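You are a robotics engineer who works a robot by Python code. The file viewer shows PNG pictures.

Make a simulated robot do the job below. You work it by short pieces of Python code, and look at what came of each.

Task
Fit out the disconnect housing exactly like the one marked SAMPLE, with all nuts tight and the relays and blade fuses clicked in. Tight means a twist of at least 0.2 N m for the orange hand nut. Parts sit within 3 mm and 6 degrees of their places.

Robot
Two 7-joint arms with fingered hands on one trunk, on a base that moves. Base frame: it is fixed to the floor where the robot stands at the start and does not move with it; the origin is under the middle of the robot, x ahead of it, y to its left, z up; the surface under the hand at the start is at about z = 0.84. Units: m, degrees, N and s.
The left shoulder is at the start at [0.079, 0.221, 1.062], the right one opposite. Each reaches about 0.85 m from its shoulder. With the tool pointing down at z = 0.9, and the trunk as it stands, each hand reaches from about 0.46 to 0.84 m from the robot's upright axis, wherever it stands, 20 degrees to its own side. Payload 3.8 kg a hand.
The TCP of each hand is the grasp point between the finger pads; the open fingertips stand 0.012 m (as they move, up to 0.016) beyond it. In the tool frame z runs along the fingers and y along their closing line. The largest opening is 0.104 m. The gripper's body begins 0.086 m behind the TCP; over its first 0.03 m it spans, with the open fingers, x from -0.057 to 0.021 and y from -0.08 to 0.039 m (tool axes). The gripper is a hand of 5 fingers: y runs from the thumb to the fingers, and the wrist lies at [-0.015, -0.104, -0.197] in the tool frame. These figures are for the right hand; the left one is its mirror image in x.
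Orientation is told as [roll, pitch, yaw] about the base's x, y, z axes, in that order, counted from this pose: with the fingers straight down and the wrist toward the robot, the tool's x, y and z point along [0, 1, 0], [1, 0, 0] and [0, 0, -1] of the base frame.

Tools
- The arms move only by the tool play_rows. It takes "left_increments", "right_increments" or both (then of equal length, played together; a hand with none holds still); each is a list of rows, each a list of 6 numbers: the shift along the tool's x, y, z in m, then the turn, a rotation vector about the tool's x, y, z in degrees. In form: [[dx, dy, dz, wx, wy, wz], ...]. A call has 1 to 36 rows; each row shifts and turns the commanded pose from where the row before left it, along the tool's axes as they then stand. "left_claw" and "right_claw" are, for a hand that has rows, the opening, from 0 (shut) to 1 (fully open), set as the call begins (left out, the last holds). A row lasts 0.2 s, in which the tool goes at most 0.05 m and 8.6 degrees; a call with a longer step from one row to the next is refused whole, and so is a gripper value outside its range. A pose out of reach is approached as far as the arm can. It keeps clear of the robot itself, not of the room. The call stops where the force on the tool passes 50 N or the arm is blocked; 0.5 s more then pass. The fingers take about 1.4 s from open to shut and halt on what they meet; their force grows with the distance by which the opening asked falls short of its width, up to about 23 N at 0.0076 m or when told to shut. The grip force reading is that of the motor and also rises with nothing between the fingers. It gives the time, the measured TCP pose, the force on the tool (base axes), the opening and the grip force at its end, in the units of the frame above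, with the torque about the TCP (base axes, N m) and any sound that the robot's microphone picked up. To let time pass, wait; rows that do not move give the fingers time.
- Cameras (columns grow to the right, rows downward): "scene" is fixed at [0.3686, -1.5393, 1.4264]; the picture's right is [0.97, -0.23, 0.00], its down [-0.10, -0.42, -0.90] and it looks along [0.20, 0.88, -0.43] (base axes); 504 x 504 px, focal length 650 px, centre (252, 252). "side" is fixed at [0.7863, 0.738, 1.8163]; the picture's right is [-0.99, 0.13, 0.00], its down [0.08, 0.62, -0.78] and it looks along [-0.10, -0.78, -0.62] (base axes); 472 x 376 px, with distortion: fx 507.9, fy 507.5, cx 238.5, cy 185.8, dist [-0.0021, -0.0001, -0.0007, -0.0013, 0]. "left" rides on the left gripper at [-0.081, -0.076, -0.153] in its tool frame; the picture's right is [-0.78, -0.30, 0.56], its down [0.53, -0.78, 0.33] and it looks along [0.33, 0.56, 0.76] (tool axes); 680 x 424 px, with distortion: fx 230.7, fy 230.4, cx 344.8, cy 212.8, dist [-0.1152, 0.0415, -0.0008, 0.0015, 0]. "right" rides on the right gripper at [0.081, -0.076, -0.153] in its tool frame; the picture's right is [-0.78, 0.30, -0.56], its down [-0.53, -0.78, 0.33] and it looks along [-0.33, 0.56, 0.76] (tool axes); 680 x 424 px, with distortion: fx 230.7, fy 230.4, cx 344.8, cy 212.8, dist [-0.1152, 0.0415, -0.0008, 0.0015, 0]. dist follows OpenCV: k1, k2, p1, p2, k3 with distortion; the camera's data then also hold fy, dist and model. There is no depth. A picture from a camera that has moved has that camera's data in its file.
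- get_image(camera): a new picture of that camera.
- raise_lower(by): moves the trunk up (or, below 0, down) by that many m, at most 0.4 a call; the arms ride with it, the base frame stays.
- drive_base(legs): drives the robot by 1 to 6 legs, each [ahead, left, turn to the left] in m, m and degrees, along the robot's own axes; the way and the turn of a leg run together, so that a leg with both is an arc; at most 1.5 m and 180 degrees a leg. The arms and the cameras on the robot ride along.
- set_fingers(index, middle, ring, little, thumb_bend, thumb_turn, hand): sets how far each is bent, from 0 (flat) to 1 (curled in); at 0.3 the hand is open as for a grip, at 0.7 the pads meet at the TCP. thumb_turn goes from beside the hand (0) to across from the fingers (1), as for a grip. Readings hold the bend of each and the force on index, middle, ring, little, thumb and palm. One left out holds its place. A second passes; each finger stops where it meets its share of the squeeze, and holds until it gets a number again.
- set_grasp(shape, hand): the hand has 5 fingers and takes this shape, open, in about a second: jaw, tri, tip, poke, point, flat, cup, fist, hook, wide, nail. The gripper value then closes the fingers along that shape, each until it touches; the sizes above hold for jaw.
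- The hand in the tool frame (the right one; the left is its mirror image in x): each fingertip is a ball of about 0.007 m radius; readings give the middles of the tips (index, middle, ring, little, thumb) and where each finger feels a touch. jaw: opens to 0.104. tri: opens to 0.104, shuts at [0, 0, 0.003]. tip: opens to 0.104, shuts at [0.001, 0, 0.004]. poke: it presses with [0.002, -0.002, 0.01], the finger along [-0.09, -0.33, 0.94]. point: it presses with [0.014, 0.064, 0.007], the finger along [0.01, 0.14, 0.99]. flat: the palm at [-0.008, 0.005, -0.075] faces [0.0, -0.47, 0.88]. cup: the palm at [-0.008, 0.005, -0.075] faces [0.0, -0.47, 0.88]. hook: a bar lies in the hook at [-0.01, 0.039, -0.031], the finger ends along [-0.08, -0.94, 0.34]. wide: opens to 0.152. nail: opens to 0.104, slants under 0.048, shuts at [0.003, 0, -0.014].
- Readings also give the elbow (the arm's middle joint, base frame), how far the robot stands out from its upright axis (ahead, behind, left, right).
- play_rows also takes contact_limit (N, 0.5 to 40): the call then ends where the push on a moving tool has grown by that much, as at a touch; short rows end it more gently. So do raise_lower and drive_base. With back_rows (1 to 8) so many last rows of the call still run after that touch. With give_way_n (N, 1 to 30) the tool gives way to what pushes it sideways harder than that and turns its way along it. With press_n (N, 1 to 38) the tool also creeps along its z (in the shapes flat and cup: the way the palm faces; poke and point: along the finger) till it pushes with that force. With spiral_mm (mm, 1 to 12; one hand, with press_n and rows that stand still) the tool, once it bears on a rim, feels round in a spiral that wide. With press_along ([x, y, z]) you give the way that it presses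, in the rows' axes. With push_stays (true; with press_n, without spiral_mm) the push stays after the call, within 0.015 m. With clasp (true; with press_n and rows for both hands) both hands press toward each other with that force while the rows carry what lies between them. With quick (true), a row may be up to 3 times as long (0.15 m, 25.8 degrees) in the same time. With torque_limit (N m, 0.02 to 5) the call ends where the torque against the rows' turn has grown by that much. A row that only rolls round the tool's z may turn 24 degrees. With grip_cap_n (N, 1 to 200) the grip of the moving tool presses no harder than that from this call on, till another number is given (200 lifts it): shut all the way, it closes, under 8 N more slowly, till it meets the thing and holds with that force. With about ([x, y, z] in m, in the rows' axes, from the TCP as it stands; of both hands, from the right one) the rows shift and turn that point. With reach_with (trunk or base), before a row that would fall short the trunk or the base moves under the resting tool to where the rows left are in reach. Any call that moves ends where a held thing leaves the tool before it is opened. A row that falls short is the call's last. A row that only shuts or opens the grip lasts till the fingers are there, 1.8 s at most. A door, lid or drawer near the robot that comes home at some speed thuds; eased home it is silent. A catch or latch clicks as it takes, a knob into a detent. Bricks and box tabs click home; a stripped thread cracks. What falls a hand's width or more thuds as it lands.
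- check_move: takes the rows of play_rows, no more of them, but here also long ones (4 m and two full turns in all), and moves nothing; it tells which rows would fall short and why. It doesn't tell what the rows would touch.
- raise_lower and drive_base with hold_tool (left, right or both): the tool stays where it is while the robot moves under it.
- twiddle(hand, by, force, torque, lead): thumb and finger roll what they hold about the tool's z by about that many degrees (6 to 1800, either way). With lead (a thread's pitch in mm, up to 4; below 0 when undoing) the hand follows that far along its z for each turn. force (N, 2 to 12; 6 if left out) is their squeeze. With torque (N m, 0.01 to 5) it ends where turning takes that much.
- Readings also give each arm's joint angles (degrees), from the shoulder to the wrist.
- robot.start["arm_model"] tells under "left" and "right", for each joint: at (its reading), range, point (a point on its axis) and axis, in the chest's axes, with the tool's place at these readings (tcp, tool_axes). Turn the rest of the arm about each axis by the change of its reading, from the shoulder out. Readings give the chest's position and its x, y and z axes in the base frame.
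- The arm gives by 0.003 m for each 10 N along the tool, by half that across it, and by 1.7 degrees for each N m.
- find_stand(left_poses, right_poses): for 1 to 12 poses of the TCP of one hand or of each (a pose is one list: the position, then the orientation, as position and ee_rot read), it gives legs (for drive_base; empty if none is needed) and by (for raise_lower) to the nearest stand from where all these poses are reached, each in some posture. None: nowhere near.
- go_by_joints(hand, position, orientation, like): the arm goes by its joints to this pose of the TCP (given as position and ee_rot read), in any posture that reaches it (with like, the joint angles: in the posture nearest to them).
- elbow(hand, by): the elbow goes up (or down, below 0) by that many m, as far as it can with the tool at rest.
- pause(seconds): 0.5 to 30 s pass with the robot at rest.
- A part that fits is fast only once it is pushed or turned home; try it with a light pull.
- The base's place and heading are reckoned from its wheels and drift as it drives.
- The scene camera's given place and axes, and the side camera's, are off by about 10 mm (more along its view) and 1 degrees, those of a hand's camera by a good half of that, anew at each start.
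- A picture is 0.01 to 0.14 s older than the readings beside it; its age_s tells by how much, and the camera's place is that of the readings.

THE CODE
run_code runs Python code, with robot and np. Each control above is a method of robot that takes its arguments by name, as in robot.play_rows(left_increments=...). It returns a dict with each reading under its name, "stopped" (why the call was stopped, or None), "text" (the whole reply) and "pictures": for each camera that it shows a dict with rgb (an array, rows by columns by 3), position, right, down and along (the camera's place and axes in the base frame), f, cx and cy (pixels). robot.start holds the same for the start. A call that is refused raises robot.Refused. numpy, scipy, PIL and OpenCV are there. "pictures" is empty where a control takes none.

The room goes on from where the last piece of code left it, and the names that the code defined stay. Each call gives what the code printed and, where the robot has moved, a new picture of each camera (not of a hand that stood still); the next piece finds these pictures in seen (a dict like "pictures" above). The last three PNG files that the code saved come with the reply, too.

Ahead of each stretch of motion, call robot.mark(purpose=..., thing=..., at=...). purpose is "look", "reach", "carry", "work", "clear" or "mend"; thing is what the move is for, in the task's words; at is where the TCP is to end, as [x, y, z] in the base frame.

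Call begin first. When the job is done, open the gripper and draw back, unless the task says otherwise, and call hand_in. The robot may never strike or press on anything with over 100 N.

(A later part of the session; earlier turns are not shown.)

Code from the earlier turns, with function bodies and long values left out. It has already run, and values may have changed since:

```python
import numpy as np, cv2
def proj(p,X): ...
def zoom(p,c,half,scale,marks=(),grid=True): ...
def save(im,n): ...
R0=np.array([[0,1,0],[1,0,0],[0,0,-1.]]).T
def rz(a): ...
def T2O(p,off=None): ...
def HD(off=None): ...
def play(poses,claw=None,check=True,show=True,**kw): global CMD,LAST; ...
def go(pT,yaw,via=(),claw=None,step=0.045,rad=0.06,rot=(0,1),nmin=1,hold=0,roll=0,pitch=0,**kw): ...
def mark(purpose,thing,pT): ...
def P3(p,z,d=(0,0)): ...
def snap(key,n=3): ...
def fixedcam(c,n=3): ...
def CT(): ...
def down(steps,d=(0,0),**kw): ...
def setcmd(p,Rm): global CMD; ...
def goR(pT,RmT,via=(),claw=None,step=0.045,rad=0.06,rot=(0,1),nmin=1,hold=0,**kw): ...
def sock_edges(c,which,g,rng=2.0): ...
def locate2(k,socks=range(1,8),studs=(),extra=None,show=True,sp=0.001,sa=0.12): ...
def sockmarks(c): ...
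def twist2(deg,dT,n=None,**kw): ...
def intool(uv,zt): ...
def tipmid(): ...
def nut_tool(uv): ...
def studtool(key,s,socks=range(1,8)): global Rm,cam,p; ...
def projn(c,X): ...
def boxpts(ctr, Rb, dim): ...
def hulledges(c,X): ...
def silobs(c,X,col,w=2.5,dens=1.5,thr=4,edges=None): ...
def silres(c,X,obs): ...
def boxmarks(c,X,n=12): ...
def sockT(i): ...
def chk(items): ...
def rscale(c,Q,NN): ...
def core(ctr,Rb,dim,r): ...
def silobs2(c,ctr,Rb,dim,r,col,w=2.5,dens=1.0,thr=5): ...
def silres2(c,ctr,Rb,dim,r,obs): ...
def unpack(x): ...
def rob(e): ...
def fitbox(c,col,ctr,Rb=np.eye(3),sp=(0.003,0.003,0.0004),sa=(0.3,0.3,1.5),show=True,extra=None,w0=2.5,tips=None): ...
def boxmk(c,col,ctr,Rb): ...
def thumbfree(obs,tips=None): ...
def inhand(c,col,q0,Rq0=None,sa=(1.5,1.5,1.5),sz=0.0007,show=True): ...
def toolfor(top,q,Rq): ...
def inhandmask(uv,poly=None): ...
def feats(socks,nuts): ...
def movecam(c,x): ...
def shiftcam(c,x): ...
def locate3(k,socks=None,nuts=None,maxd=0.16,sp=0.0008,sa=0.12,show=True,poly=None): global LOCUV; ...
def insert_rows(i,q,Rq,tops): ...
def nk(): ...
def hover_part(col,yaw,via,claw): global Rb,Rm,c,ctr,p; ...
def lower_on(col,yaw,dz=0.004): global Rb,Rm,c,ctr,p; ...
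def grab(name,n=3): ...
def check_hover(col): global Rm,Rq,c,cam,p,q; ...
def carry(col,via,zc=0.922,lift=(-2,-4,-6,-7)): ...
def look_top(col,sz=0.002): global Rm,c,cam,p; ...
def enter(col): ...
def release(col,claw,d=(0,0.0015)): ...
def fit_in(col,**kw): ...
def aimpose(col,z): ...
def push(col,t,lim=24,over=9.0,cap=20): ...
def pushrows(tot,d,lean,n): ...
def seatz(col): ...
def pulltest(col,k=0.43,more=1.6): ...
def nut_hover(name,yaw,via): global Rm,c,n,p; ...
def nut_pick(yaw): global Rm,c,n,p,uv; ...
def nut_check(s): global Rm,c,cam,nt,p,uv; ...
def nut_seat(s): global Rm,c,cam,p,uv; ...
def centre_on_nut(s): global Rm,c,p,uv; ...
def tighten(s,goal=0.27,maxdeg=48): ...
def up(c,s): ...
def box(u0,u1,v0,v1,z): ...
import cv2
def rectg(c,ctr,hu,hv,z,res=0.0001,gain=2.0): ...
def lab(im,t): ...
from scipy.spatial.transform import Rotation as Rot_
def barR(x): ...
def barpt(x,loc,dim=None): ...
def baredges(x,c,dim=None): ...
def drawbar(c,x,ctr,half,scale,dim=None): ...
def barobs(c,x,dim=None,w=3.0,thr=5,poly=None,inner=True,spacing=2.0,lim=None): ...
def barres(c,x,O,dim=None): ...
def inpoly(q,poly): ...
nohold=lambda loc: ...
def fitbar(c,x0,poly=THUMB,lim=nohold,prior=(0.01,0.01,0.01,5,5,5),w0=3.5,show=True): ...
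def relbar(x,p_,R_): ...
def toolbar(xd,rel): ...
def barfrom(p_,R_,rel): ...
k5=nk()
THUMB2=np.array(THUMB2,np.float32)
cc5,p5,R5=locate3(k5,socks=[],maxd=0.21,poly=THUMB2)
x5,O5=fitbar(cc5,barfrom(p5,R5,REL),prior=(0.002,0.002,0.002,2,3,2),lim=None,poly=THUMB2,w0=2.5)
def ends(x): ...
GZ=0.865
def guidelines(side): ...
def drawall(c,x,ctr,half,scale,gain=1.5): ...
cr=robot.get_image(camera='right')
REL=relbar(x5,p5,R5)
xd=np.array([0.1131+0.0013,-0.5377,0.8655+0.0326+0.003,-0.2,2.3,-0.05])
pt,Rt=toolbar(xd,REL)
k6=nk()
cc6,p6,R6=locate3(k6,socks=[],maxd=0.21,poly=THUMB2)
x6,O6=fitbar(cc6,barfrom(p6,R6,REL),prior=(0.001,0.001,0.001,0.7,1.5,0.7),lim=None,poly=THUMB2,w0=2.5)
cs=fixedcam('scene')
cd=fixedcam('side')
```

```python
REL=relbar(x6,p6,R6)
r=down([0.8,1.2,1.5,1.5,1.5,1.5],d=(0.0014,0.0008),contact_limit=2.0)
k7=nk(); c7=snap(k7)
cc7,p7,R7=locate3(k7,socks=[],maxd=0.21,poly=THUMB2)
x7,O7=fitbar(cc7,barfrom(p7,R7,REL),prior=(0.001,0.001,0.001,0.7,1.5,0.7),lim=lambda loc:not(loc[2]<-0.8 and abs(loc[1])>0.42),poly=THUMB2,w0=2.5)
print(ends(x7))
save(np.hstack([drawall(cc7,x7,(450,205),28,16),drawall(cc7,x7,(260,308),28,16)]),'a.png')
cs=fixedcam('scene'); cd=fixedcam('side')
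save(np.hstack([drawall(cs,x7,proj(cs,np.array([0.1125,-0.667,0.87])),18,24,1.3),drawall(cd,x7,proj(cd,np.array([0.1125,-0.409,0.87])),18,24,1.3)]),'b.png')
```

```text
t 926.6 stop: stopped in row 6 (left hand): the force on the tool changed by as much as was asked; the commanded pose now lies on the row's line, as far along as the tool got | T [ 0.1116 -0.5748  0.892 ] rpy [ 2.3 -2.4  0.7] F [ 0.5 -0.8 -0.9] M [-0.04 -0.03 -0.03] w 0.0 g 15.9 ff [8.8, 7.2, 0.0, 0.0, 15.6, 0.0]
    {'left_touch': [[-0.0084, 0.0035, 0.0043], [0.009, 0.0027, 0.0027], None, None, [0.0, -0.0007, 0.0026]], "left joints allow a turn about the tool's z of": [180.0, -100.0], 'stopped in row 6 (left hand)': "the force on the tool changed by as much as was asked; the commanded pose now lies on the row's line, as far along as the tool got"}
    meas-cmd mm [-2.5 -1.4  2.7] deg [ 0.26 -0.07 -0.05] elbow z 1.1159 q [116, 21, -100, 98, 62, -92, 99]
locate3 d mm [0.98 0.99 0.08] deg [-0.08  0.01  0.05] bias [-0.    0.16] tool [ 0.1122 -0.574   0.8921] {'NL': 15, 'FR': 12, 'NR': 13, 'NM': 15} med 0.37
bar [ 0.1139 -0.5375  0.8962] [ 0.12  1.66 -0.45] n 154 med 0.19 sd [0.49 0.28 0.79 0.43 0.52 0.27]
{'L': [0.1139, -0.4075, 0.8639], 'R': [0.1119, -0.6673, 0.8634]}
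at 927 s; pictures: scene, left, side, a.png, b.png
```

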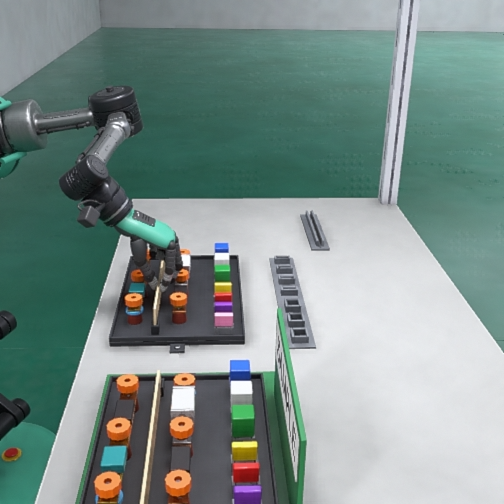

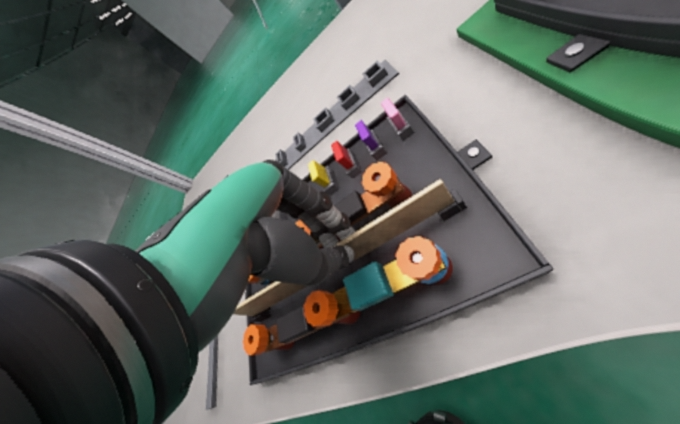

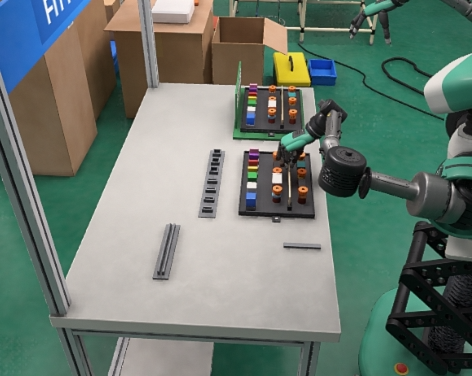

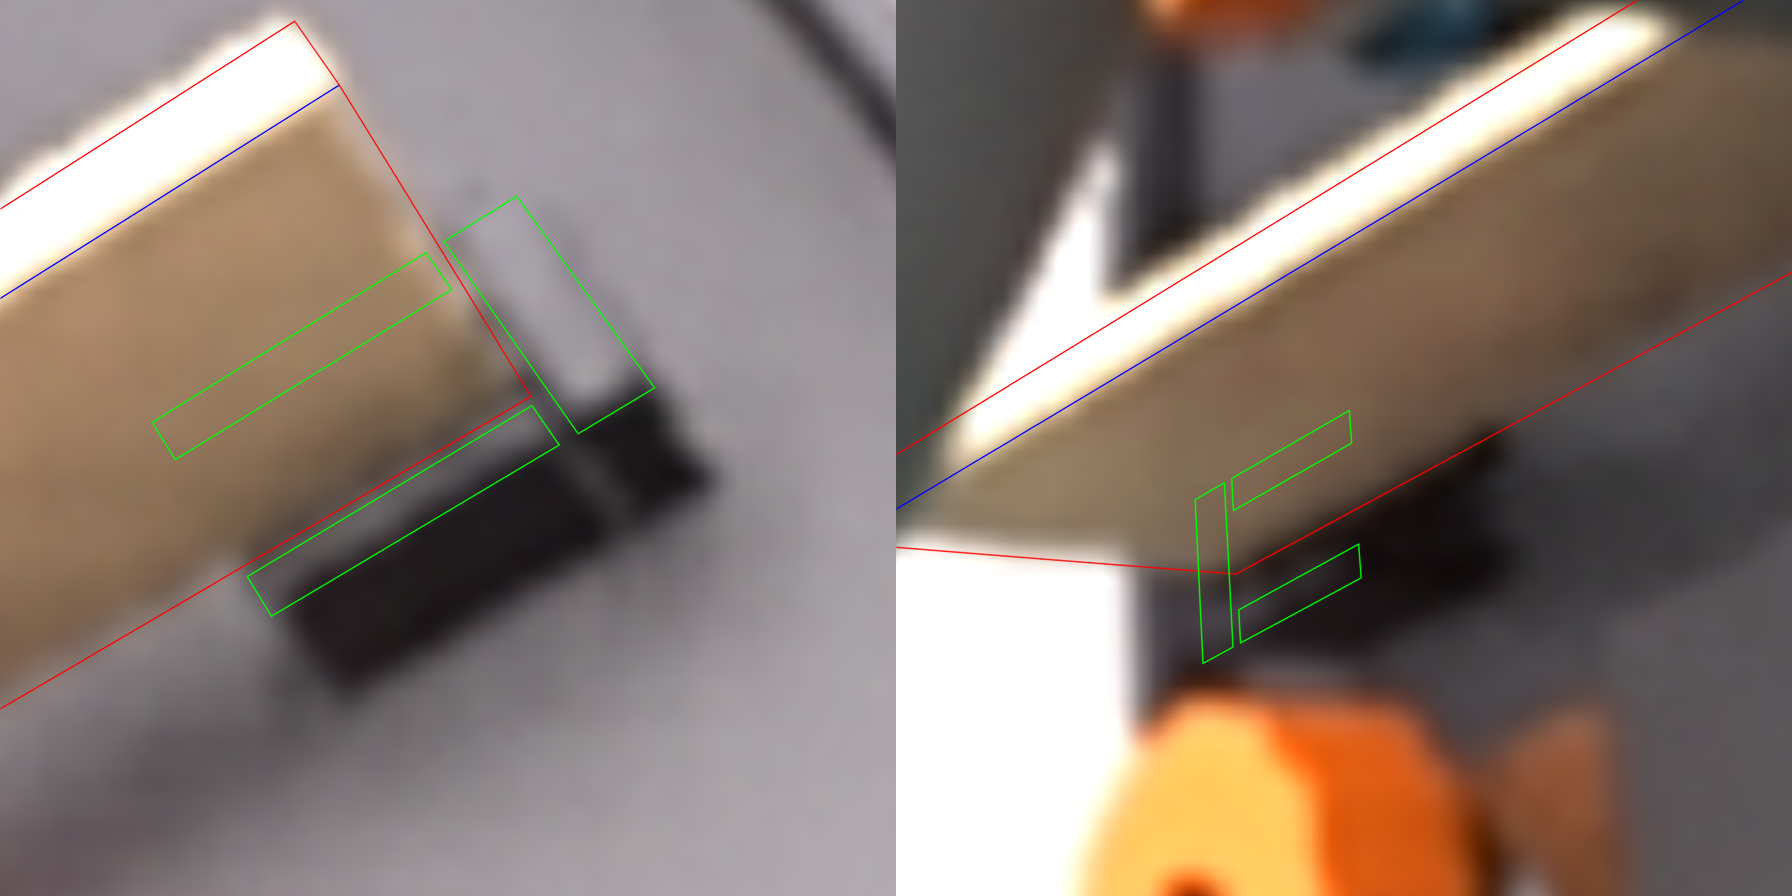

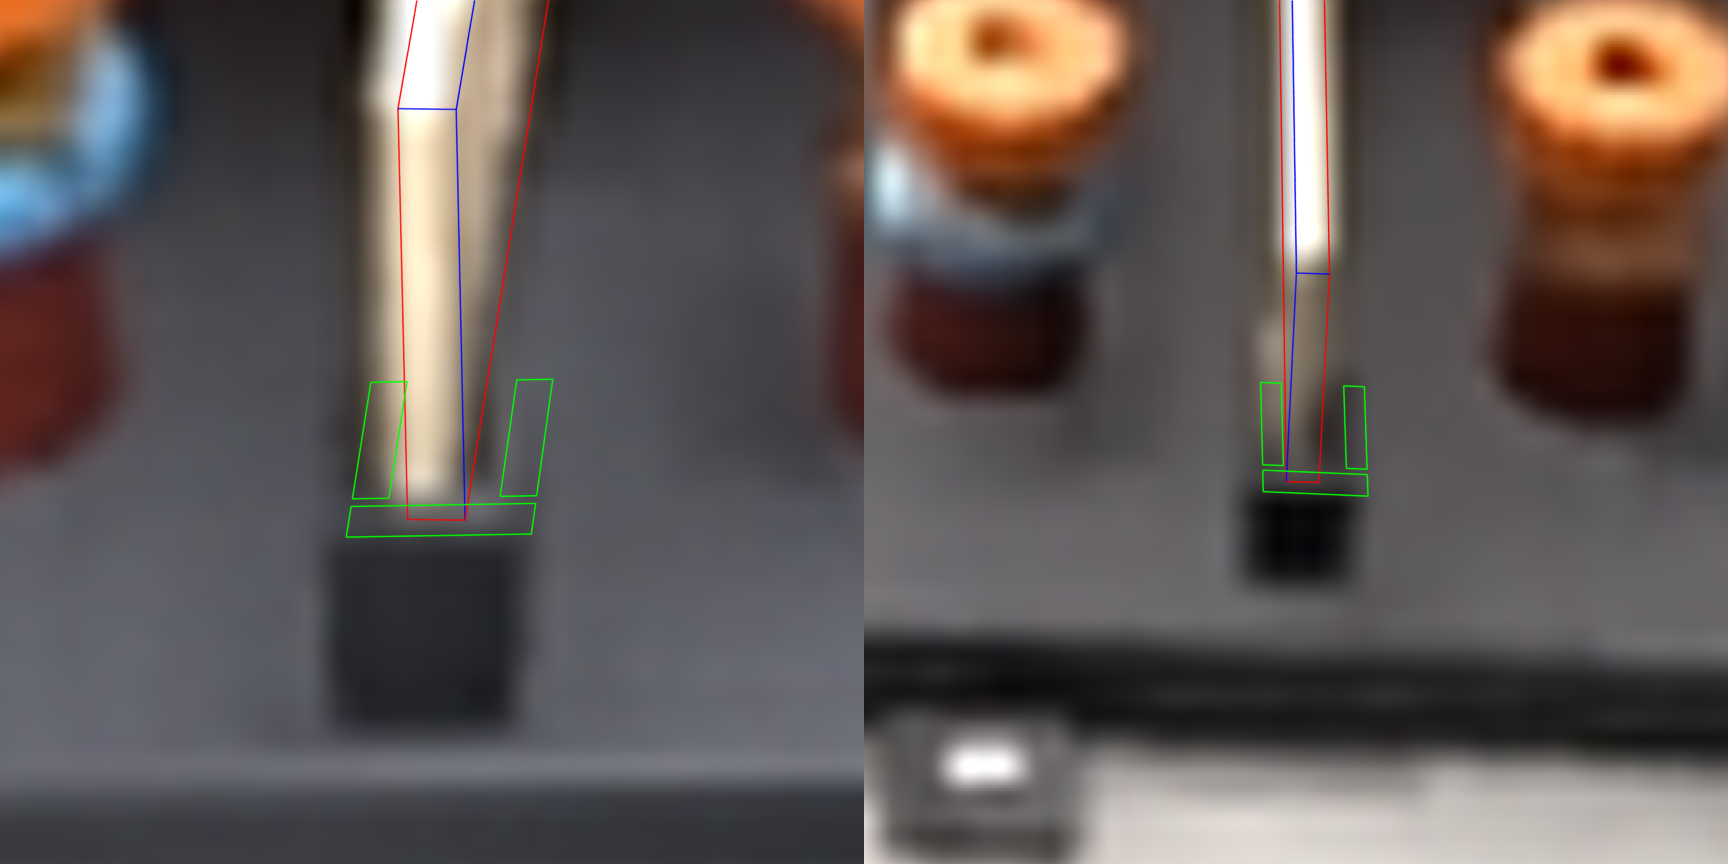

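```python
setcmd(p7,R7)
Rn=rz(0.35)@R7
ps=[]
for i,dz in enumerate([0.5,1.5,3,5,7,9,10.5,11.5,12.5,13.5,14.5]):
    a=min(1,(i+1)/2)
    ps.append((T2O(p7+np.array([0.0007*a,-0.0003*a,-dz*0.001])),rz(HD())@rz(0.35*a)@R7))
r=play(ps,contact_limit=4)
k8=nk(); c8=snap(k8)
cc8,p8,R8=locate3(k8,socks=[],maxd=0.21,poly=THUMB2)
inguide=lambda loc:not(loc[2]<-0.4 and abs(loc[1])>0.42)
x8,O8=fitbar(cc8,barfrom(p8,R8,relbar(x7,p7,R7)),prior=(0.001,0.001,0.001,0.7,1.5,0.7),lim=inguide,poly=THUMB2,w0=2.5)
print(ends(x8))
save(np.hstack([drawall(cc8,x8,(450,205),28,16),drawall(cc8,x8,(260,308),28,16)]),'a.png')
cs=fixedcam('scene'); cd=fixedcam('side')
save(np.hstack([drawall(cs,x8,proj(cs,np.array([0.1125,-0.61,0.88])),45,10,1.3),drawall(cd,x8,proj(cd,np.array([0.1125,-0.409,0.87])),18,25,1.3)]),'b.png')
```

```text
t 928.8 stop: stopped in row 8 (left hand): the force on the tool changed by as much as was asked; the commanded pose now lies on the row's line, as far along as the tool got | T [ 0.111  -0.5755  0.8827] rpy [ 2.1 -2.5  0.8] F [-1.4  0.9 -0.1] M [-0.   -0.05  0.  ] w 0.0 g 15.9 ff [8.5, 9.5, 0.0, 0.0, 16.2, 0.1]
    {'left_touch': [[-0.0077, 0.0021, 0.0043], [0.0088, 0.0035, 0.003], None, None, [0.0014, -0.0014, 0.0027]], "left joints allow a turn about the tool's z of": [180.0, -100.0], 'stopped in row 8 (left hand)': "the force on the tool changed by as much as was asked; the commanded pose now lies on the row's line, as far along as the tool got"}
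    meas-cmd mm [-1.9 -1.2  5.1] deg [-0.1  -0.1  -0.27] elbow z 1.1113 q [115, 21, -100, 98, 61, -91, 100]
locate3 d mm [1.15 1.27 1.13] deg [-0.03  0.01 -0.08] bias [0.   0.08] tool [ 0.1117 -0.5754  0.8832] {'NL': 15, 'FR': 10, 'NR': 6, 'NM': 14} med 0.3
bar [ 0.1132 -0.5389  0.8874] [ 0.16  1.18 -0.6 ] n 120 med 0.2 sd [0.53 0.38 0.85 0.59 1.3  0.38]
{'L': [0.1139, -0.4089, 0.8552], 'R': [0.1111, -0.6687, 0.8544]}
at 929 s; pictures: scene, left, side, a.png, b.png
```

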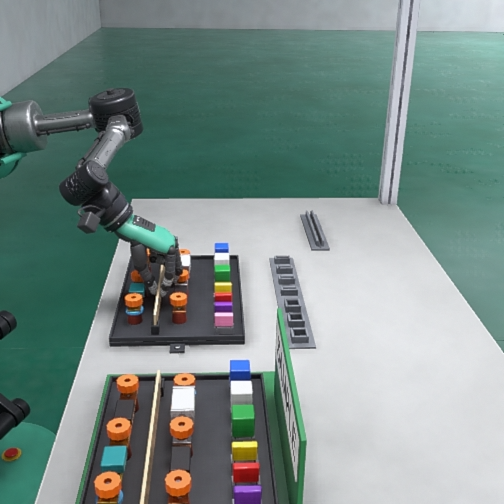

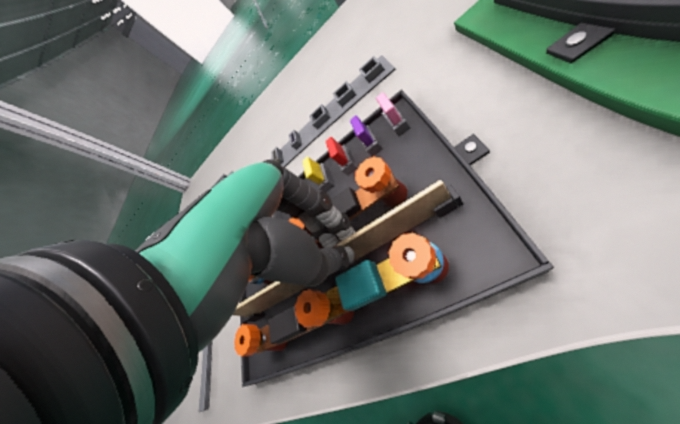

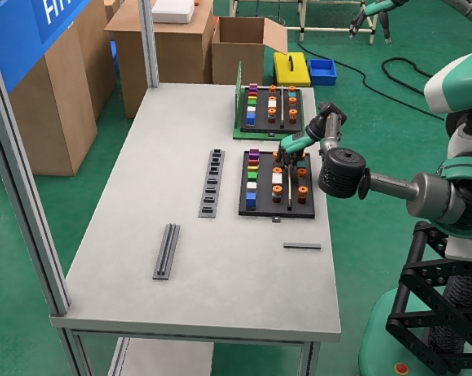

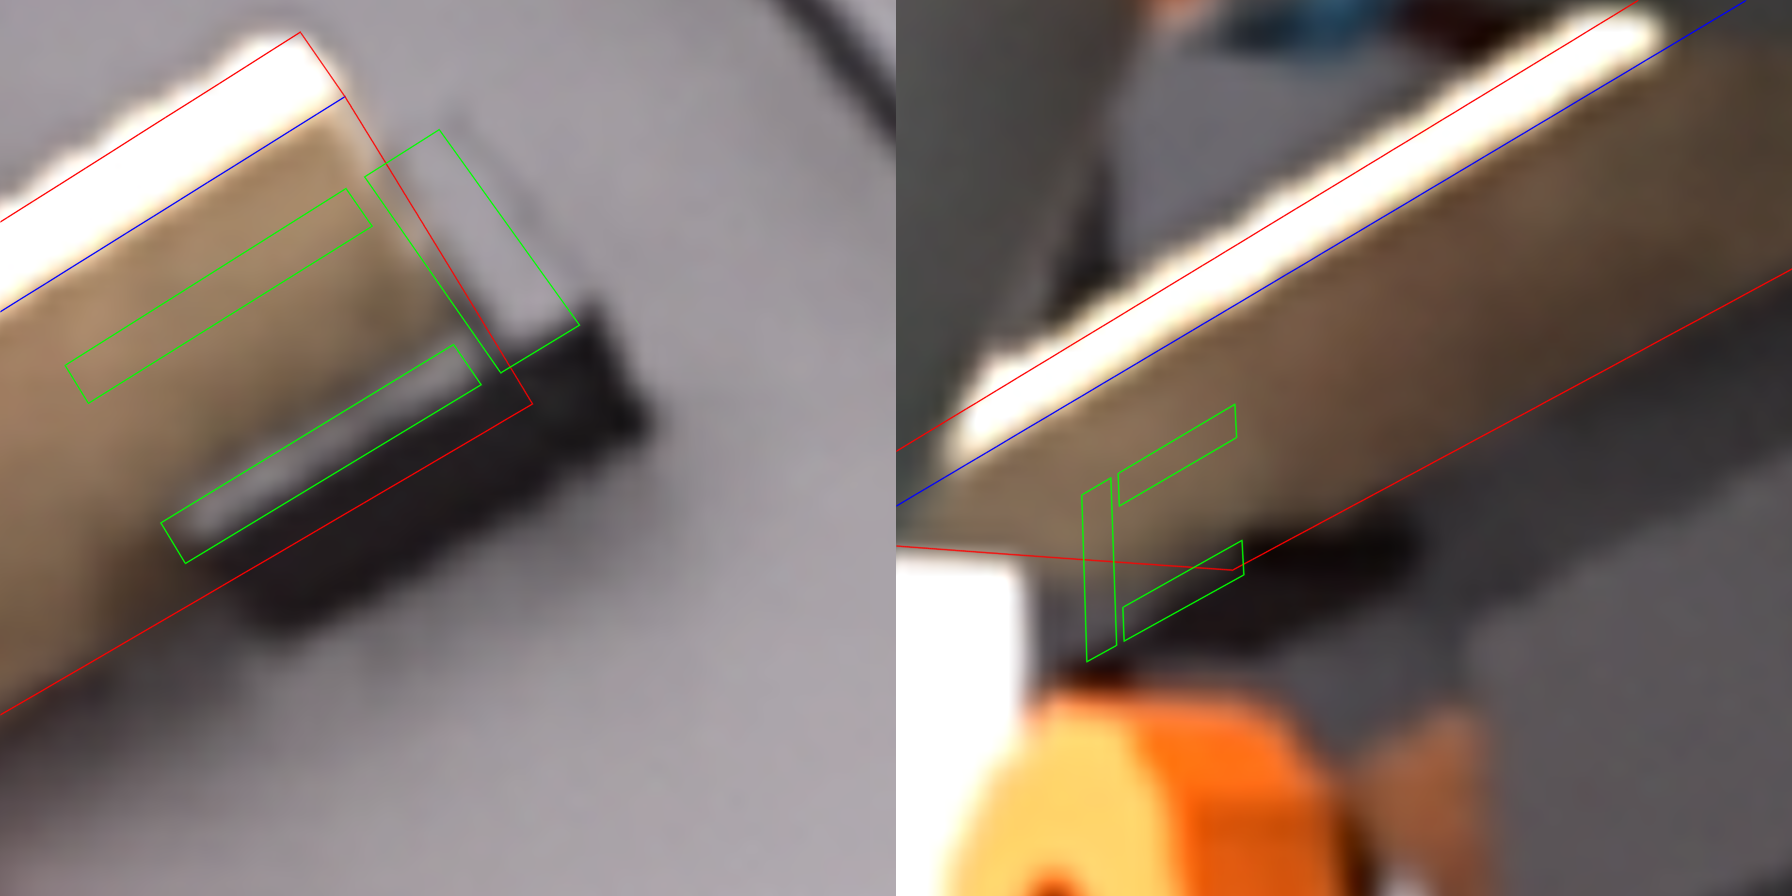

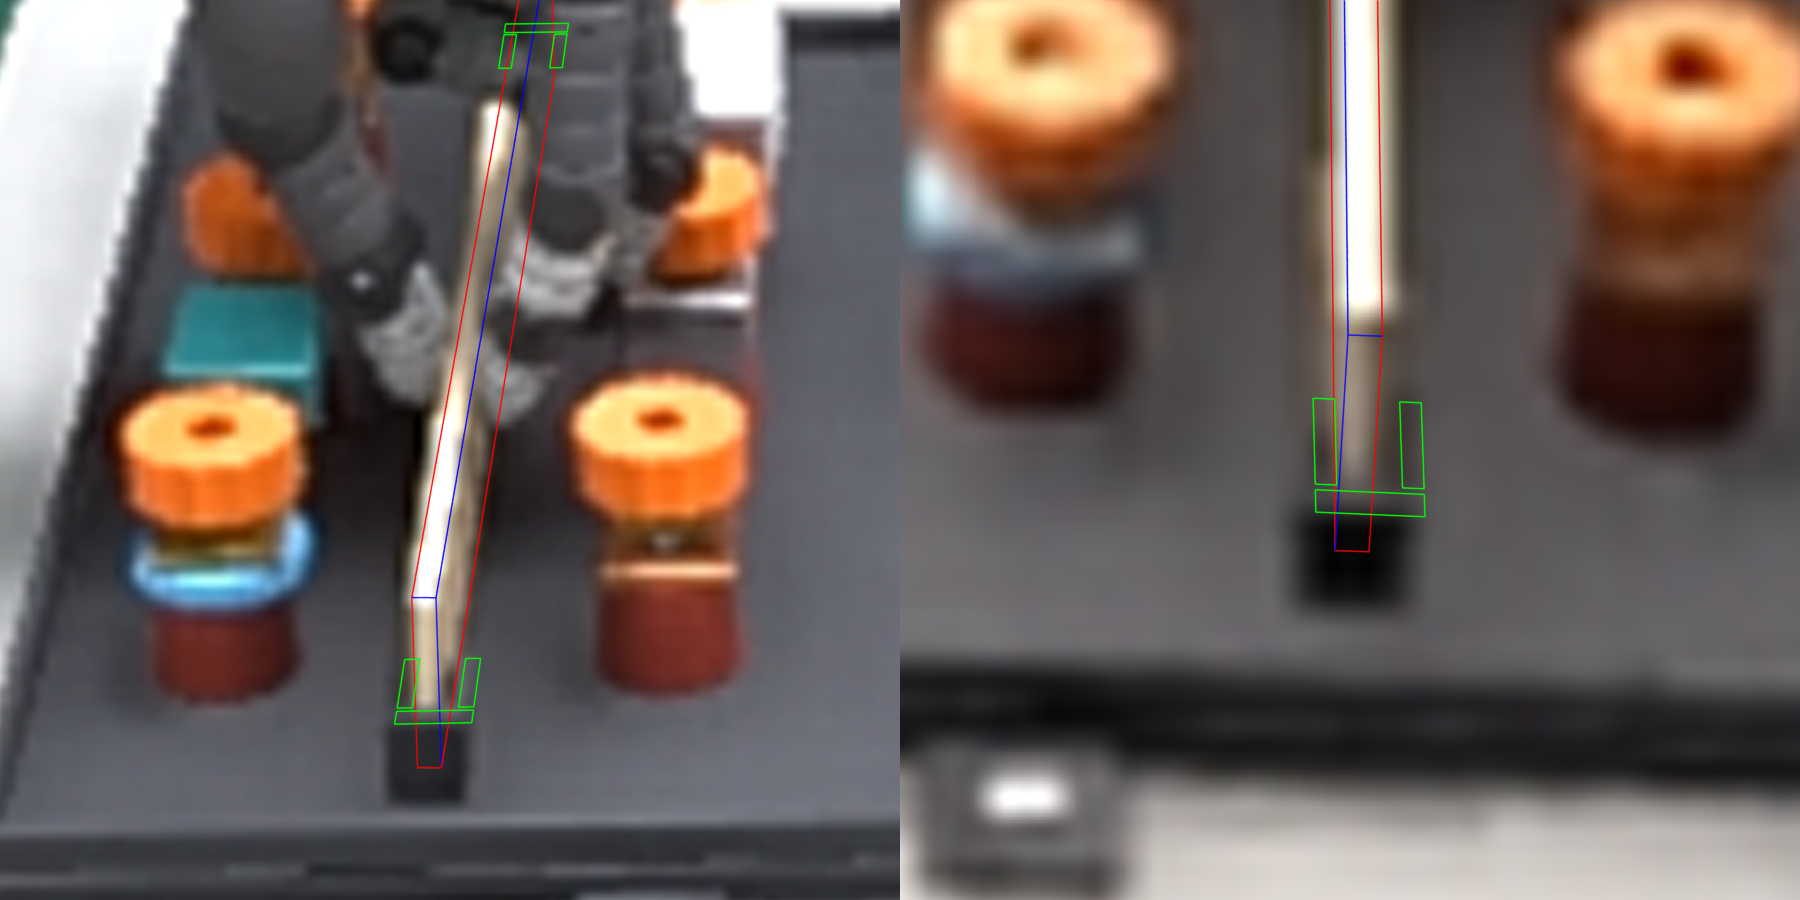

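```python
setcmd(p8,R8)
mark('work','barrier',P3(p8,0.880))
r=down([1,1,1,1,1,0.5],d=(0.0003,0),contact_limit=6)
print(LAST['left_fingertips'])
k9=nk(); c9=snap(k9)
cc9,p9,R9=locate3(k9,socks=[],maxd=0.21,poly=THUMB2)
x9,O9=fitbar(cc9,barfrom(p9,R9,relbar(x8,p8,R8)),prior=(0.001,0.001,0.002,0.7,1.5,0.7),lim=inguide,poly=THUMB2,w0=2.5)
print(ends(x9), (relbar(x9,p9,R9)[0]*1000).round(1))
cs=fixedcam('scene'); cd=fixedcam('side')
save(np.hstack([drawall(cs,x9,proj(cs,np.array([0.1125,-0.61,0.88])),45,10,1.3),drawall(cc9,x9,(450,205),28,16)[:896].repeat(1,0) if False else cv2.resize(drawall(cc9,x9,(450,205),28,16),(900,900))]),'b.png')
```

```text
t 930.9 stop: stopped in row 6 (left hand): the force on the tool changed by as much as was asked; the commanded pose now lies on the row's line, as far along as the tool got | T [ 0.1109 -0.5772  0.8816] rpy [ 2.3 -2.9  0.6] F [-3.6 -0.   0.8] M [ 0.01 -0.08  0.03] w 0.0 g 16.6 ff [7.8, 13.5, 0.0, 0.0, 16.8, 0.0]
    {'left_touch': [[-0.0077, 0.0018, 0.0037], [0.0099, 0.0025, 0.0024], None, None, [0.0015, -0.0023, 0.003]], "left joints allow a turn about the tool's z of": [180.0, -100.0], 'stopped in row 6 (left hand)': "the force on the tool changed by as much as was asked; the commanded pose now lies on the row's line, as far along as the tool got"}
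    meas-cmd mm [-1.1 -1.8  3.9] deg [ 0.08 -0.45 -0.1 ] elbow z 1.1135 q [115, 20, -100, 98, 60, -91, 100]
[[-0.0077, 0.0064, 0.0035], [0.0089, 0.0057, 0.0029], [0.0254, -0.0038, -0.066], [0.036, -0.0048, -0.0699], [0.0004, -0.0064, 0.0025]]
locate3 d mm [1.11 1.56 0.08] deg [-0.12  0.02 -0.01] bias [0.   0.13] tool [ 0.1117 -0.5754  0.8807] {'NL': 15, 'FR': 11, 'NR': 8, 'NM': 15} med 0.28
bar [ 0.1124 -0.5389  0.8841] [ 0.12  0.05 -0.46] n 134 med 0.29 sd [0.75 0.37 1.21 0.57 1.45 0.35]
{'L': [0.1134, -0.4089, 0.8518], 'R': [0.1113, -0.6687, 0.8513]} [36.7  1.2 -2. ]
at 931 s; pictures: scene, side, b.png
```

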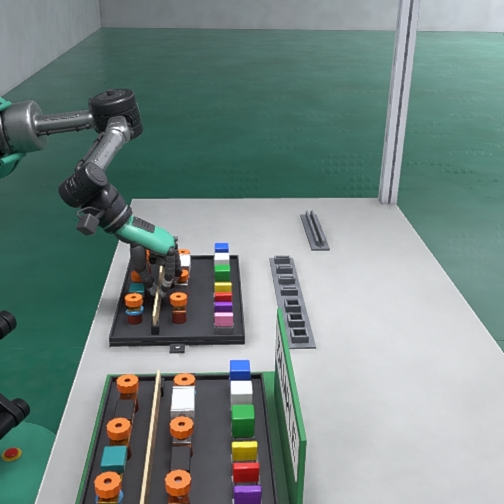

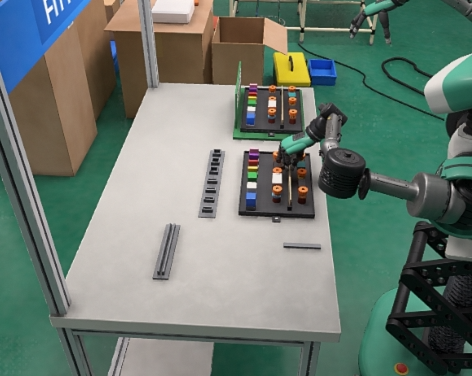

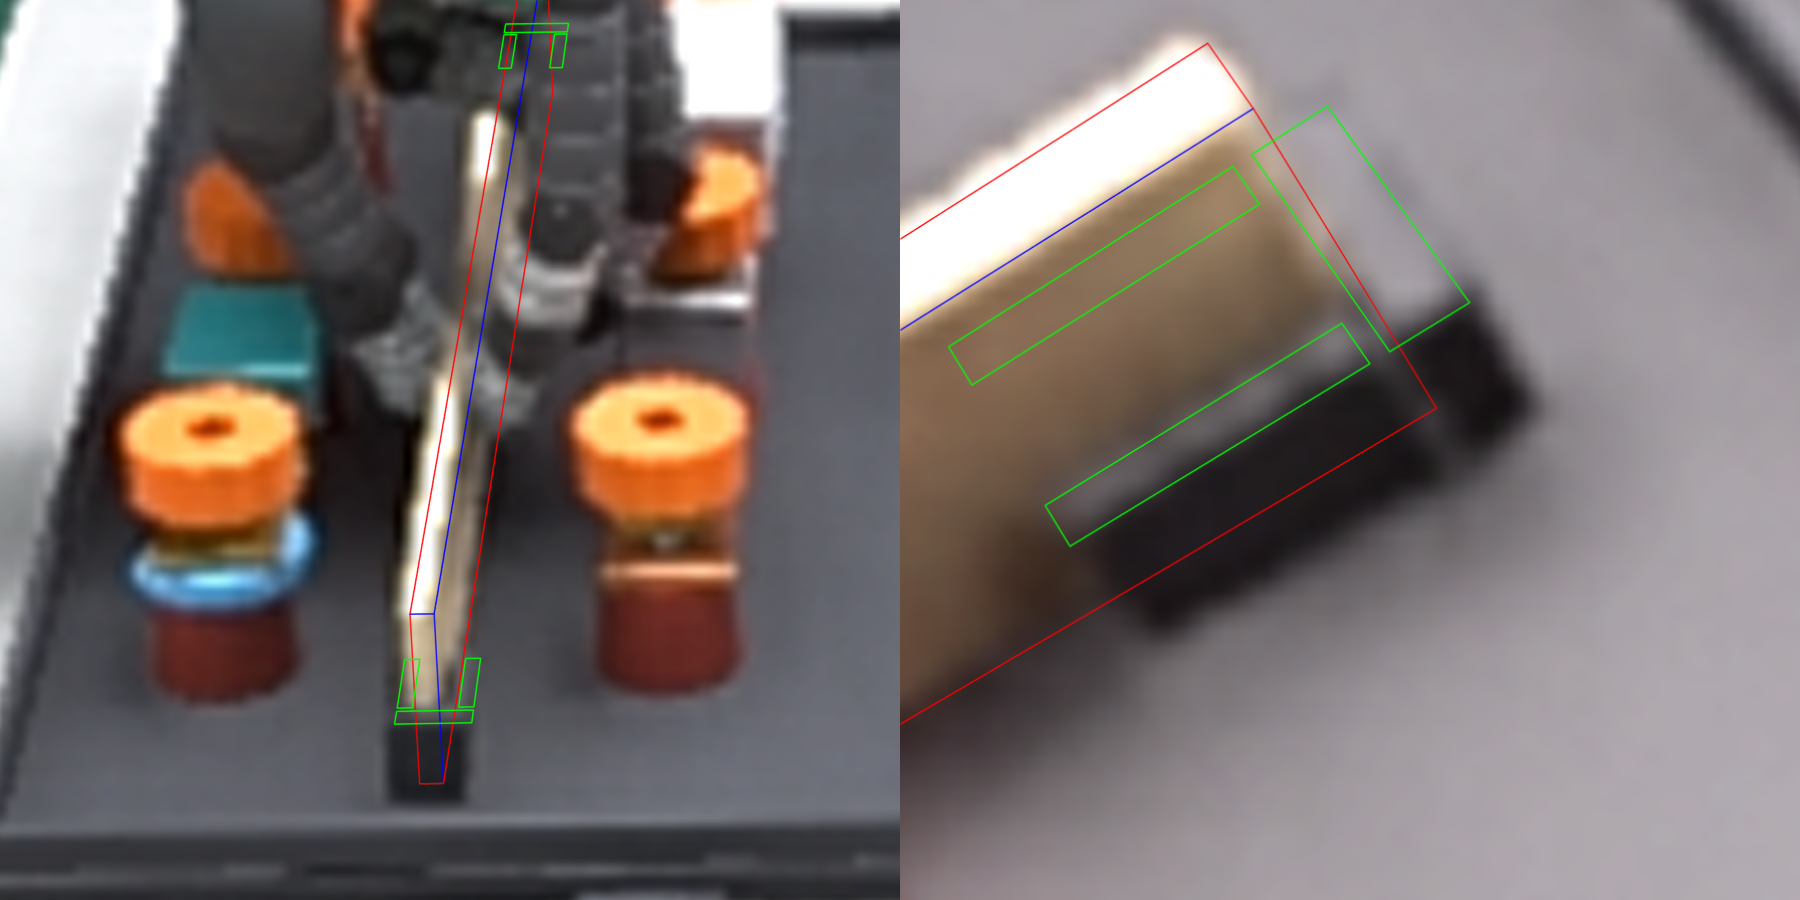

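```python
setcmd(p9,R9)
mark('clear','barrier',P3(p9,0.915,(0,-0.005)))
ps=[(T2O(p9+np.array(d)*0.001),rz(HD())@R9) for d in [(0,-1,0.5),(0,-3,2),(0,-4.5,6),(0,-5,13),(0,-5,23),(0,-5,34)]]
r=play(ps,claw=0.075)
k10=nk(); c10=snap(k10)
cc10,p10,R10=locate3(k10,socks=[],maxd=0.21,poly=THUMB2)
x10,O10=fitbar(cc10,x9,prior=(0.002,0.002,0.003,0.7,2.5,0.5),lim=inguide,poly=THUMB2,w0=2.5)
print(ends(x10))
cs=fixedcam('scene'); cd=fixedcam('side')
save(np.hstack([drawall(cs,x10,proj(cs,np.array([0.1125,-0.61,0.88])),45,10,1.3),drawall(cd,x10,proj(cd,np.array([0.1125,-0.409,0.87])),18,25,1.3)]),'b.png')
save(drawall(cc10,x10,(350,260),130,6,1.2),'a.png')
```

```text
t 932.5 stop: None | T [ 0.1123 -0.5828  0.917 ] rpy [ 2.2 -2.4  0.7] F [ 0.1 -0.4 -0.2] M [0.01 0.   0.  ] w 0.0089 g 0.1 ff [0.0, 0.0, 0.0, 0.0, 0.1, 0.0]
    {"left joints allow a turn about the tool's z of": [170.0, -90.0]}
    meas-cmd mm [ 0.5 -2.3  2.3] deg [0.13 0.43 0.09] elbow z 1.1248 q [117, 20, -97, 96, 63, -94, 96]
locate3 d mm [ 1.64  1.9  -0.27] deg [-0.14 -0.04  0.01] bias [0.  0.3] tool [ 0.1141 -0.5801  0.916 ] {'NL': 15, 'FR': 13, 'NR': 12, 'NM': 14} med 0.32
bar [ 0.1124 -0.5391  0.884 ] [-0.52  0.04 -0.1 ] n 176 med 0.23 sd [0.84 0.49 1.76 0.54 0.96 0.26]
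{'L': [0.1126, -0.4095, 0.8503], 'R': [0.1121, -0.6693, 0.8526]}
at 932 s; pictures: scene, left, side, b.png, a.png
```

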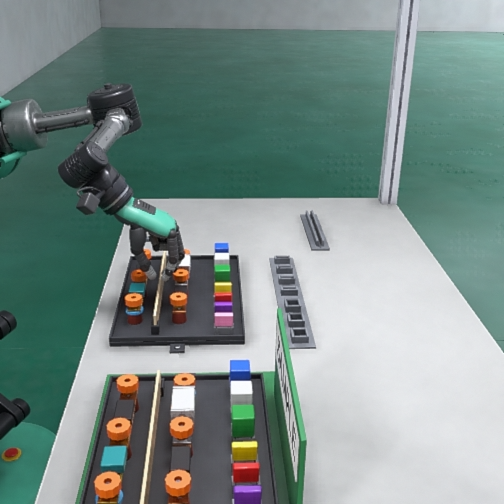

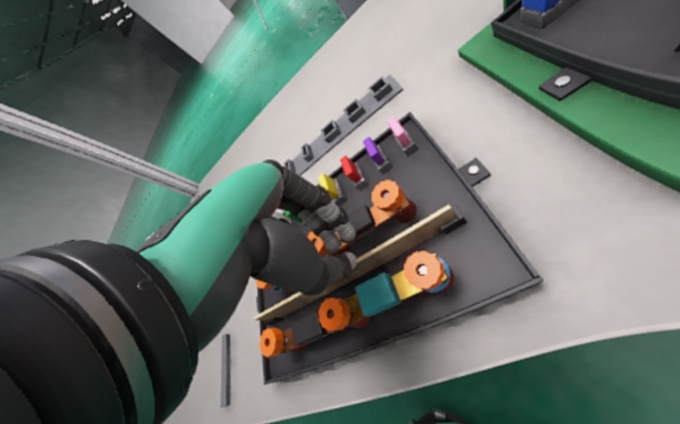

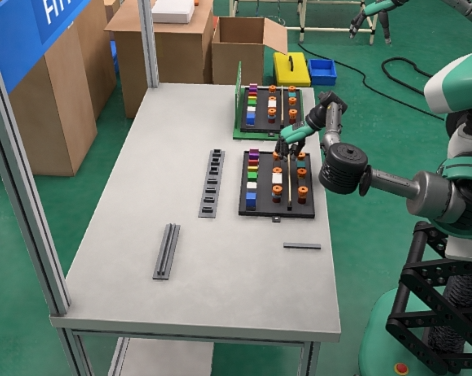

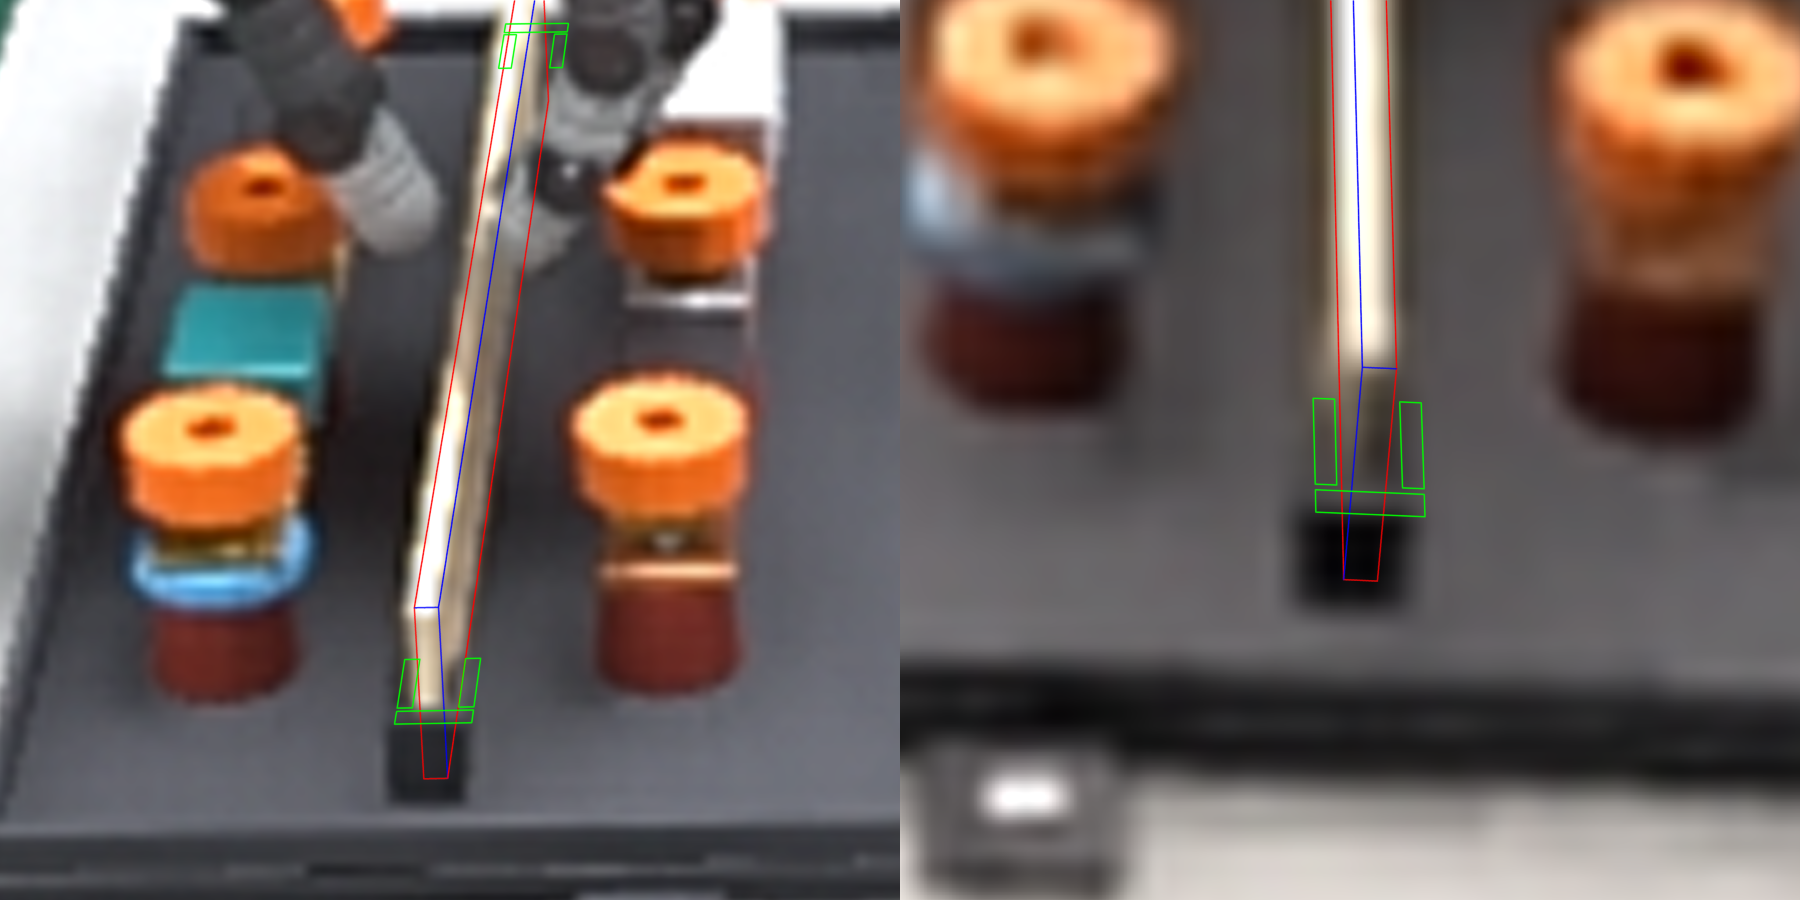

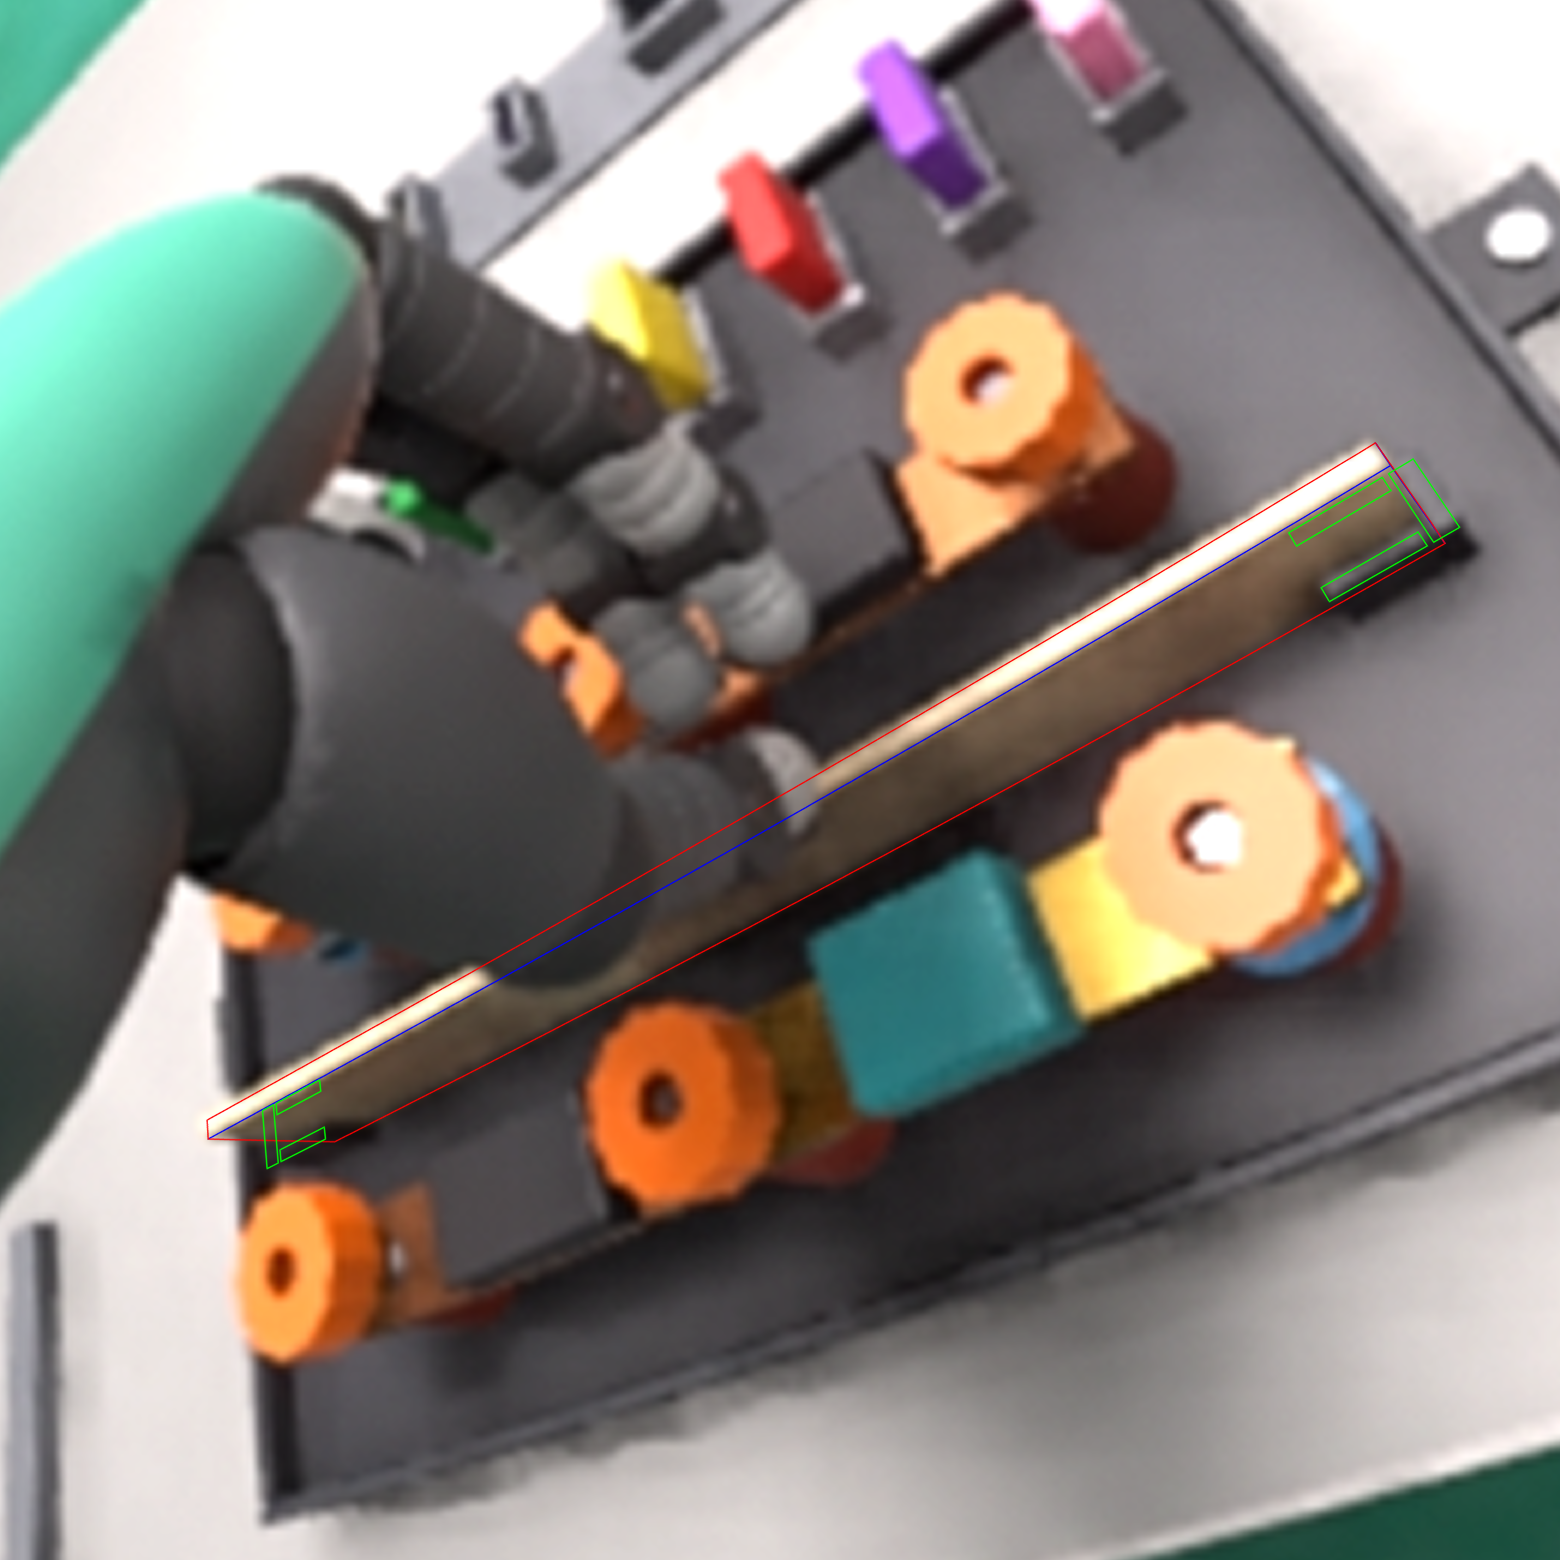

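```python
setcmd(p10,R10)
PE=np.array([0.03,-0.56,1.06])
mark('clear','barrier',PE)
r=go(PE,0,via=[np.array([0.112,-0.58,0.96])],claw=1.0,grip_cap_n=200)
k11=nk(); c11=snap(k11); up(c11,2).save('c.png')
cs=fixedcam('scene'); cd=fixedcam('side')
save(zoom(cs,np.array([190,370]),134,7,grid=False),'a.png')
save(zoom(cd,np.array([277,155]),75,11,grid=False),'b.png')
```

```text
t 934.2 stop: None | T [ 0.0286 -0.562   1.059 ] rpy [ 0.1 -0.1  0.3] F [-0.2  0.4 -0.1] M [-0.    0.01  0.03] w 0.0961 g 0.0 ff [0.1, 0.1, 0.0, 0.0, 0.1, 0.1]
    {"left joints allow a turn about the tool's z of": [180.0, -80.0]}
    meas-cmd mm [-1.4 -2.  -1. ] deg [ 0.08 -0.12  0.31] elbow z 1.2133 q [136, 21, -90, 102, 85, -102, 98]
at 936 s; pictures: scene, left, side, c.png, a.png, b.png
```

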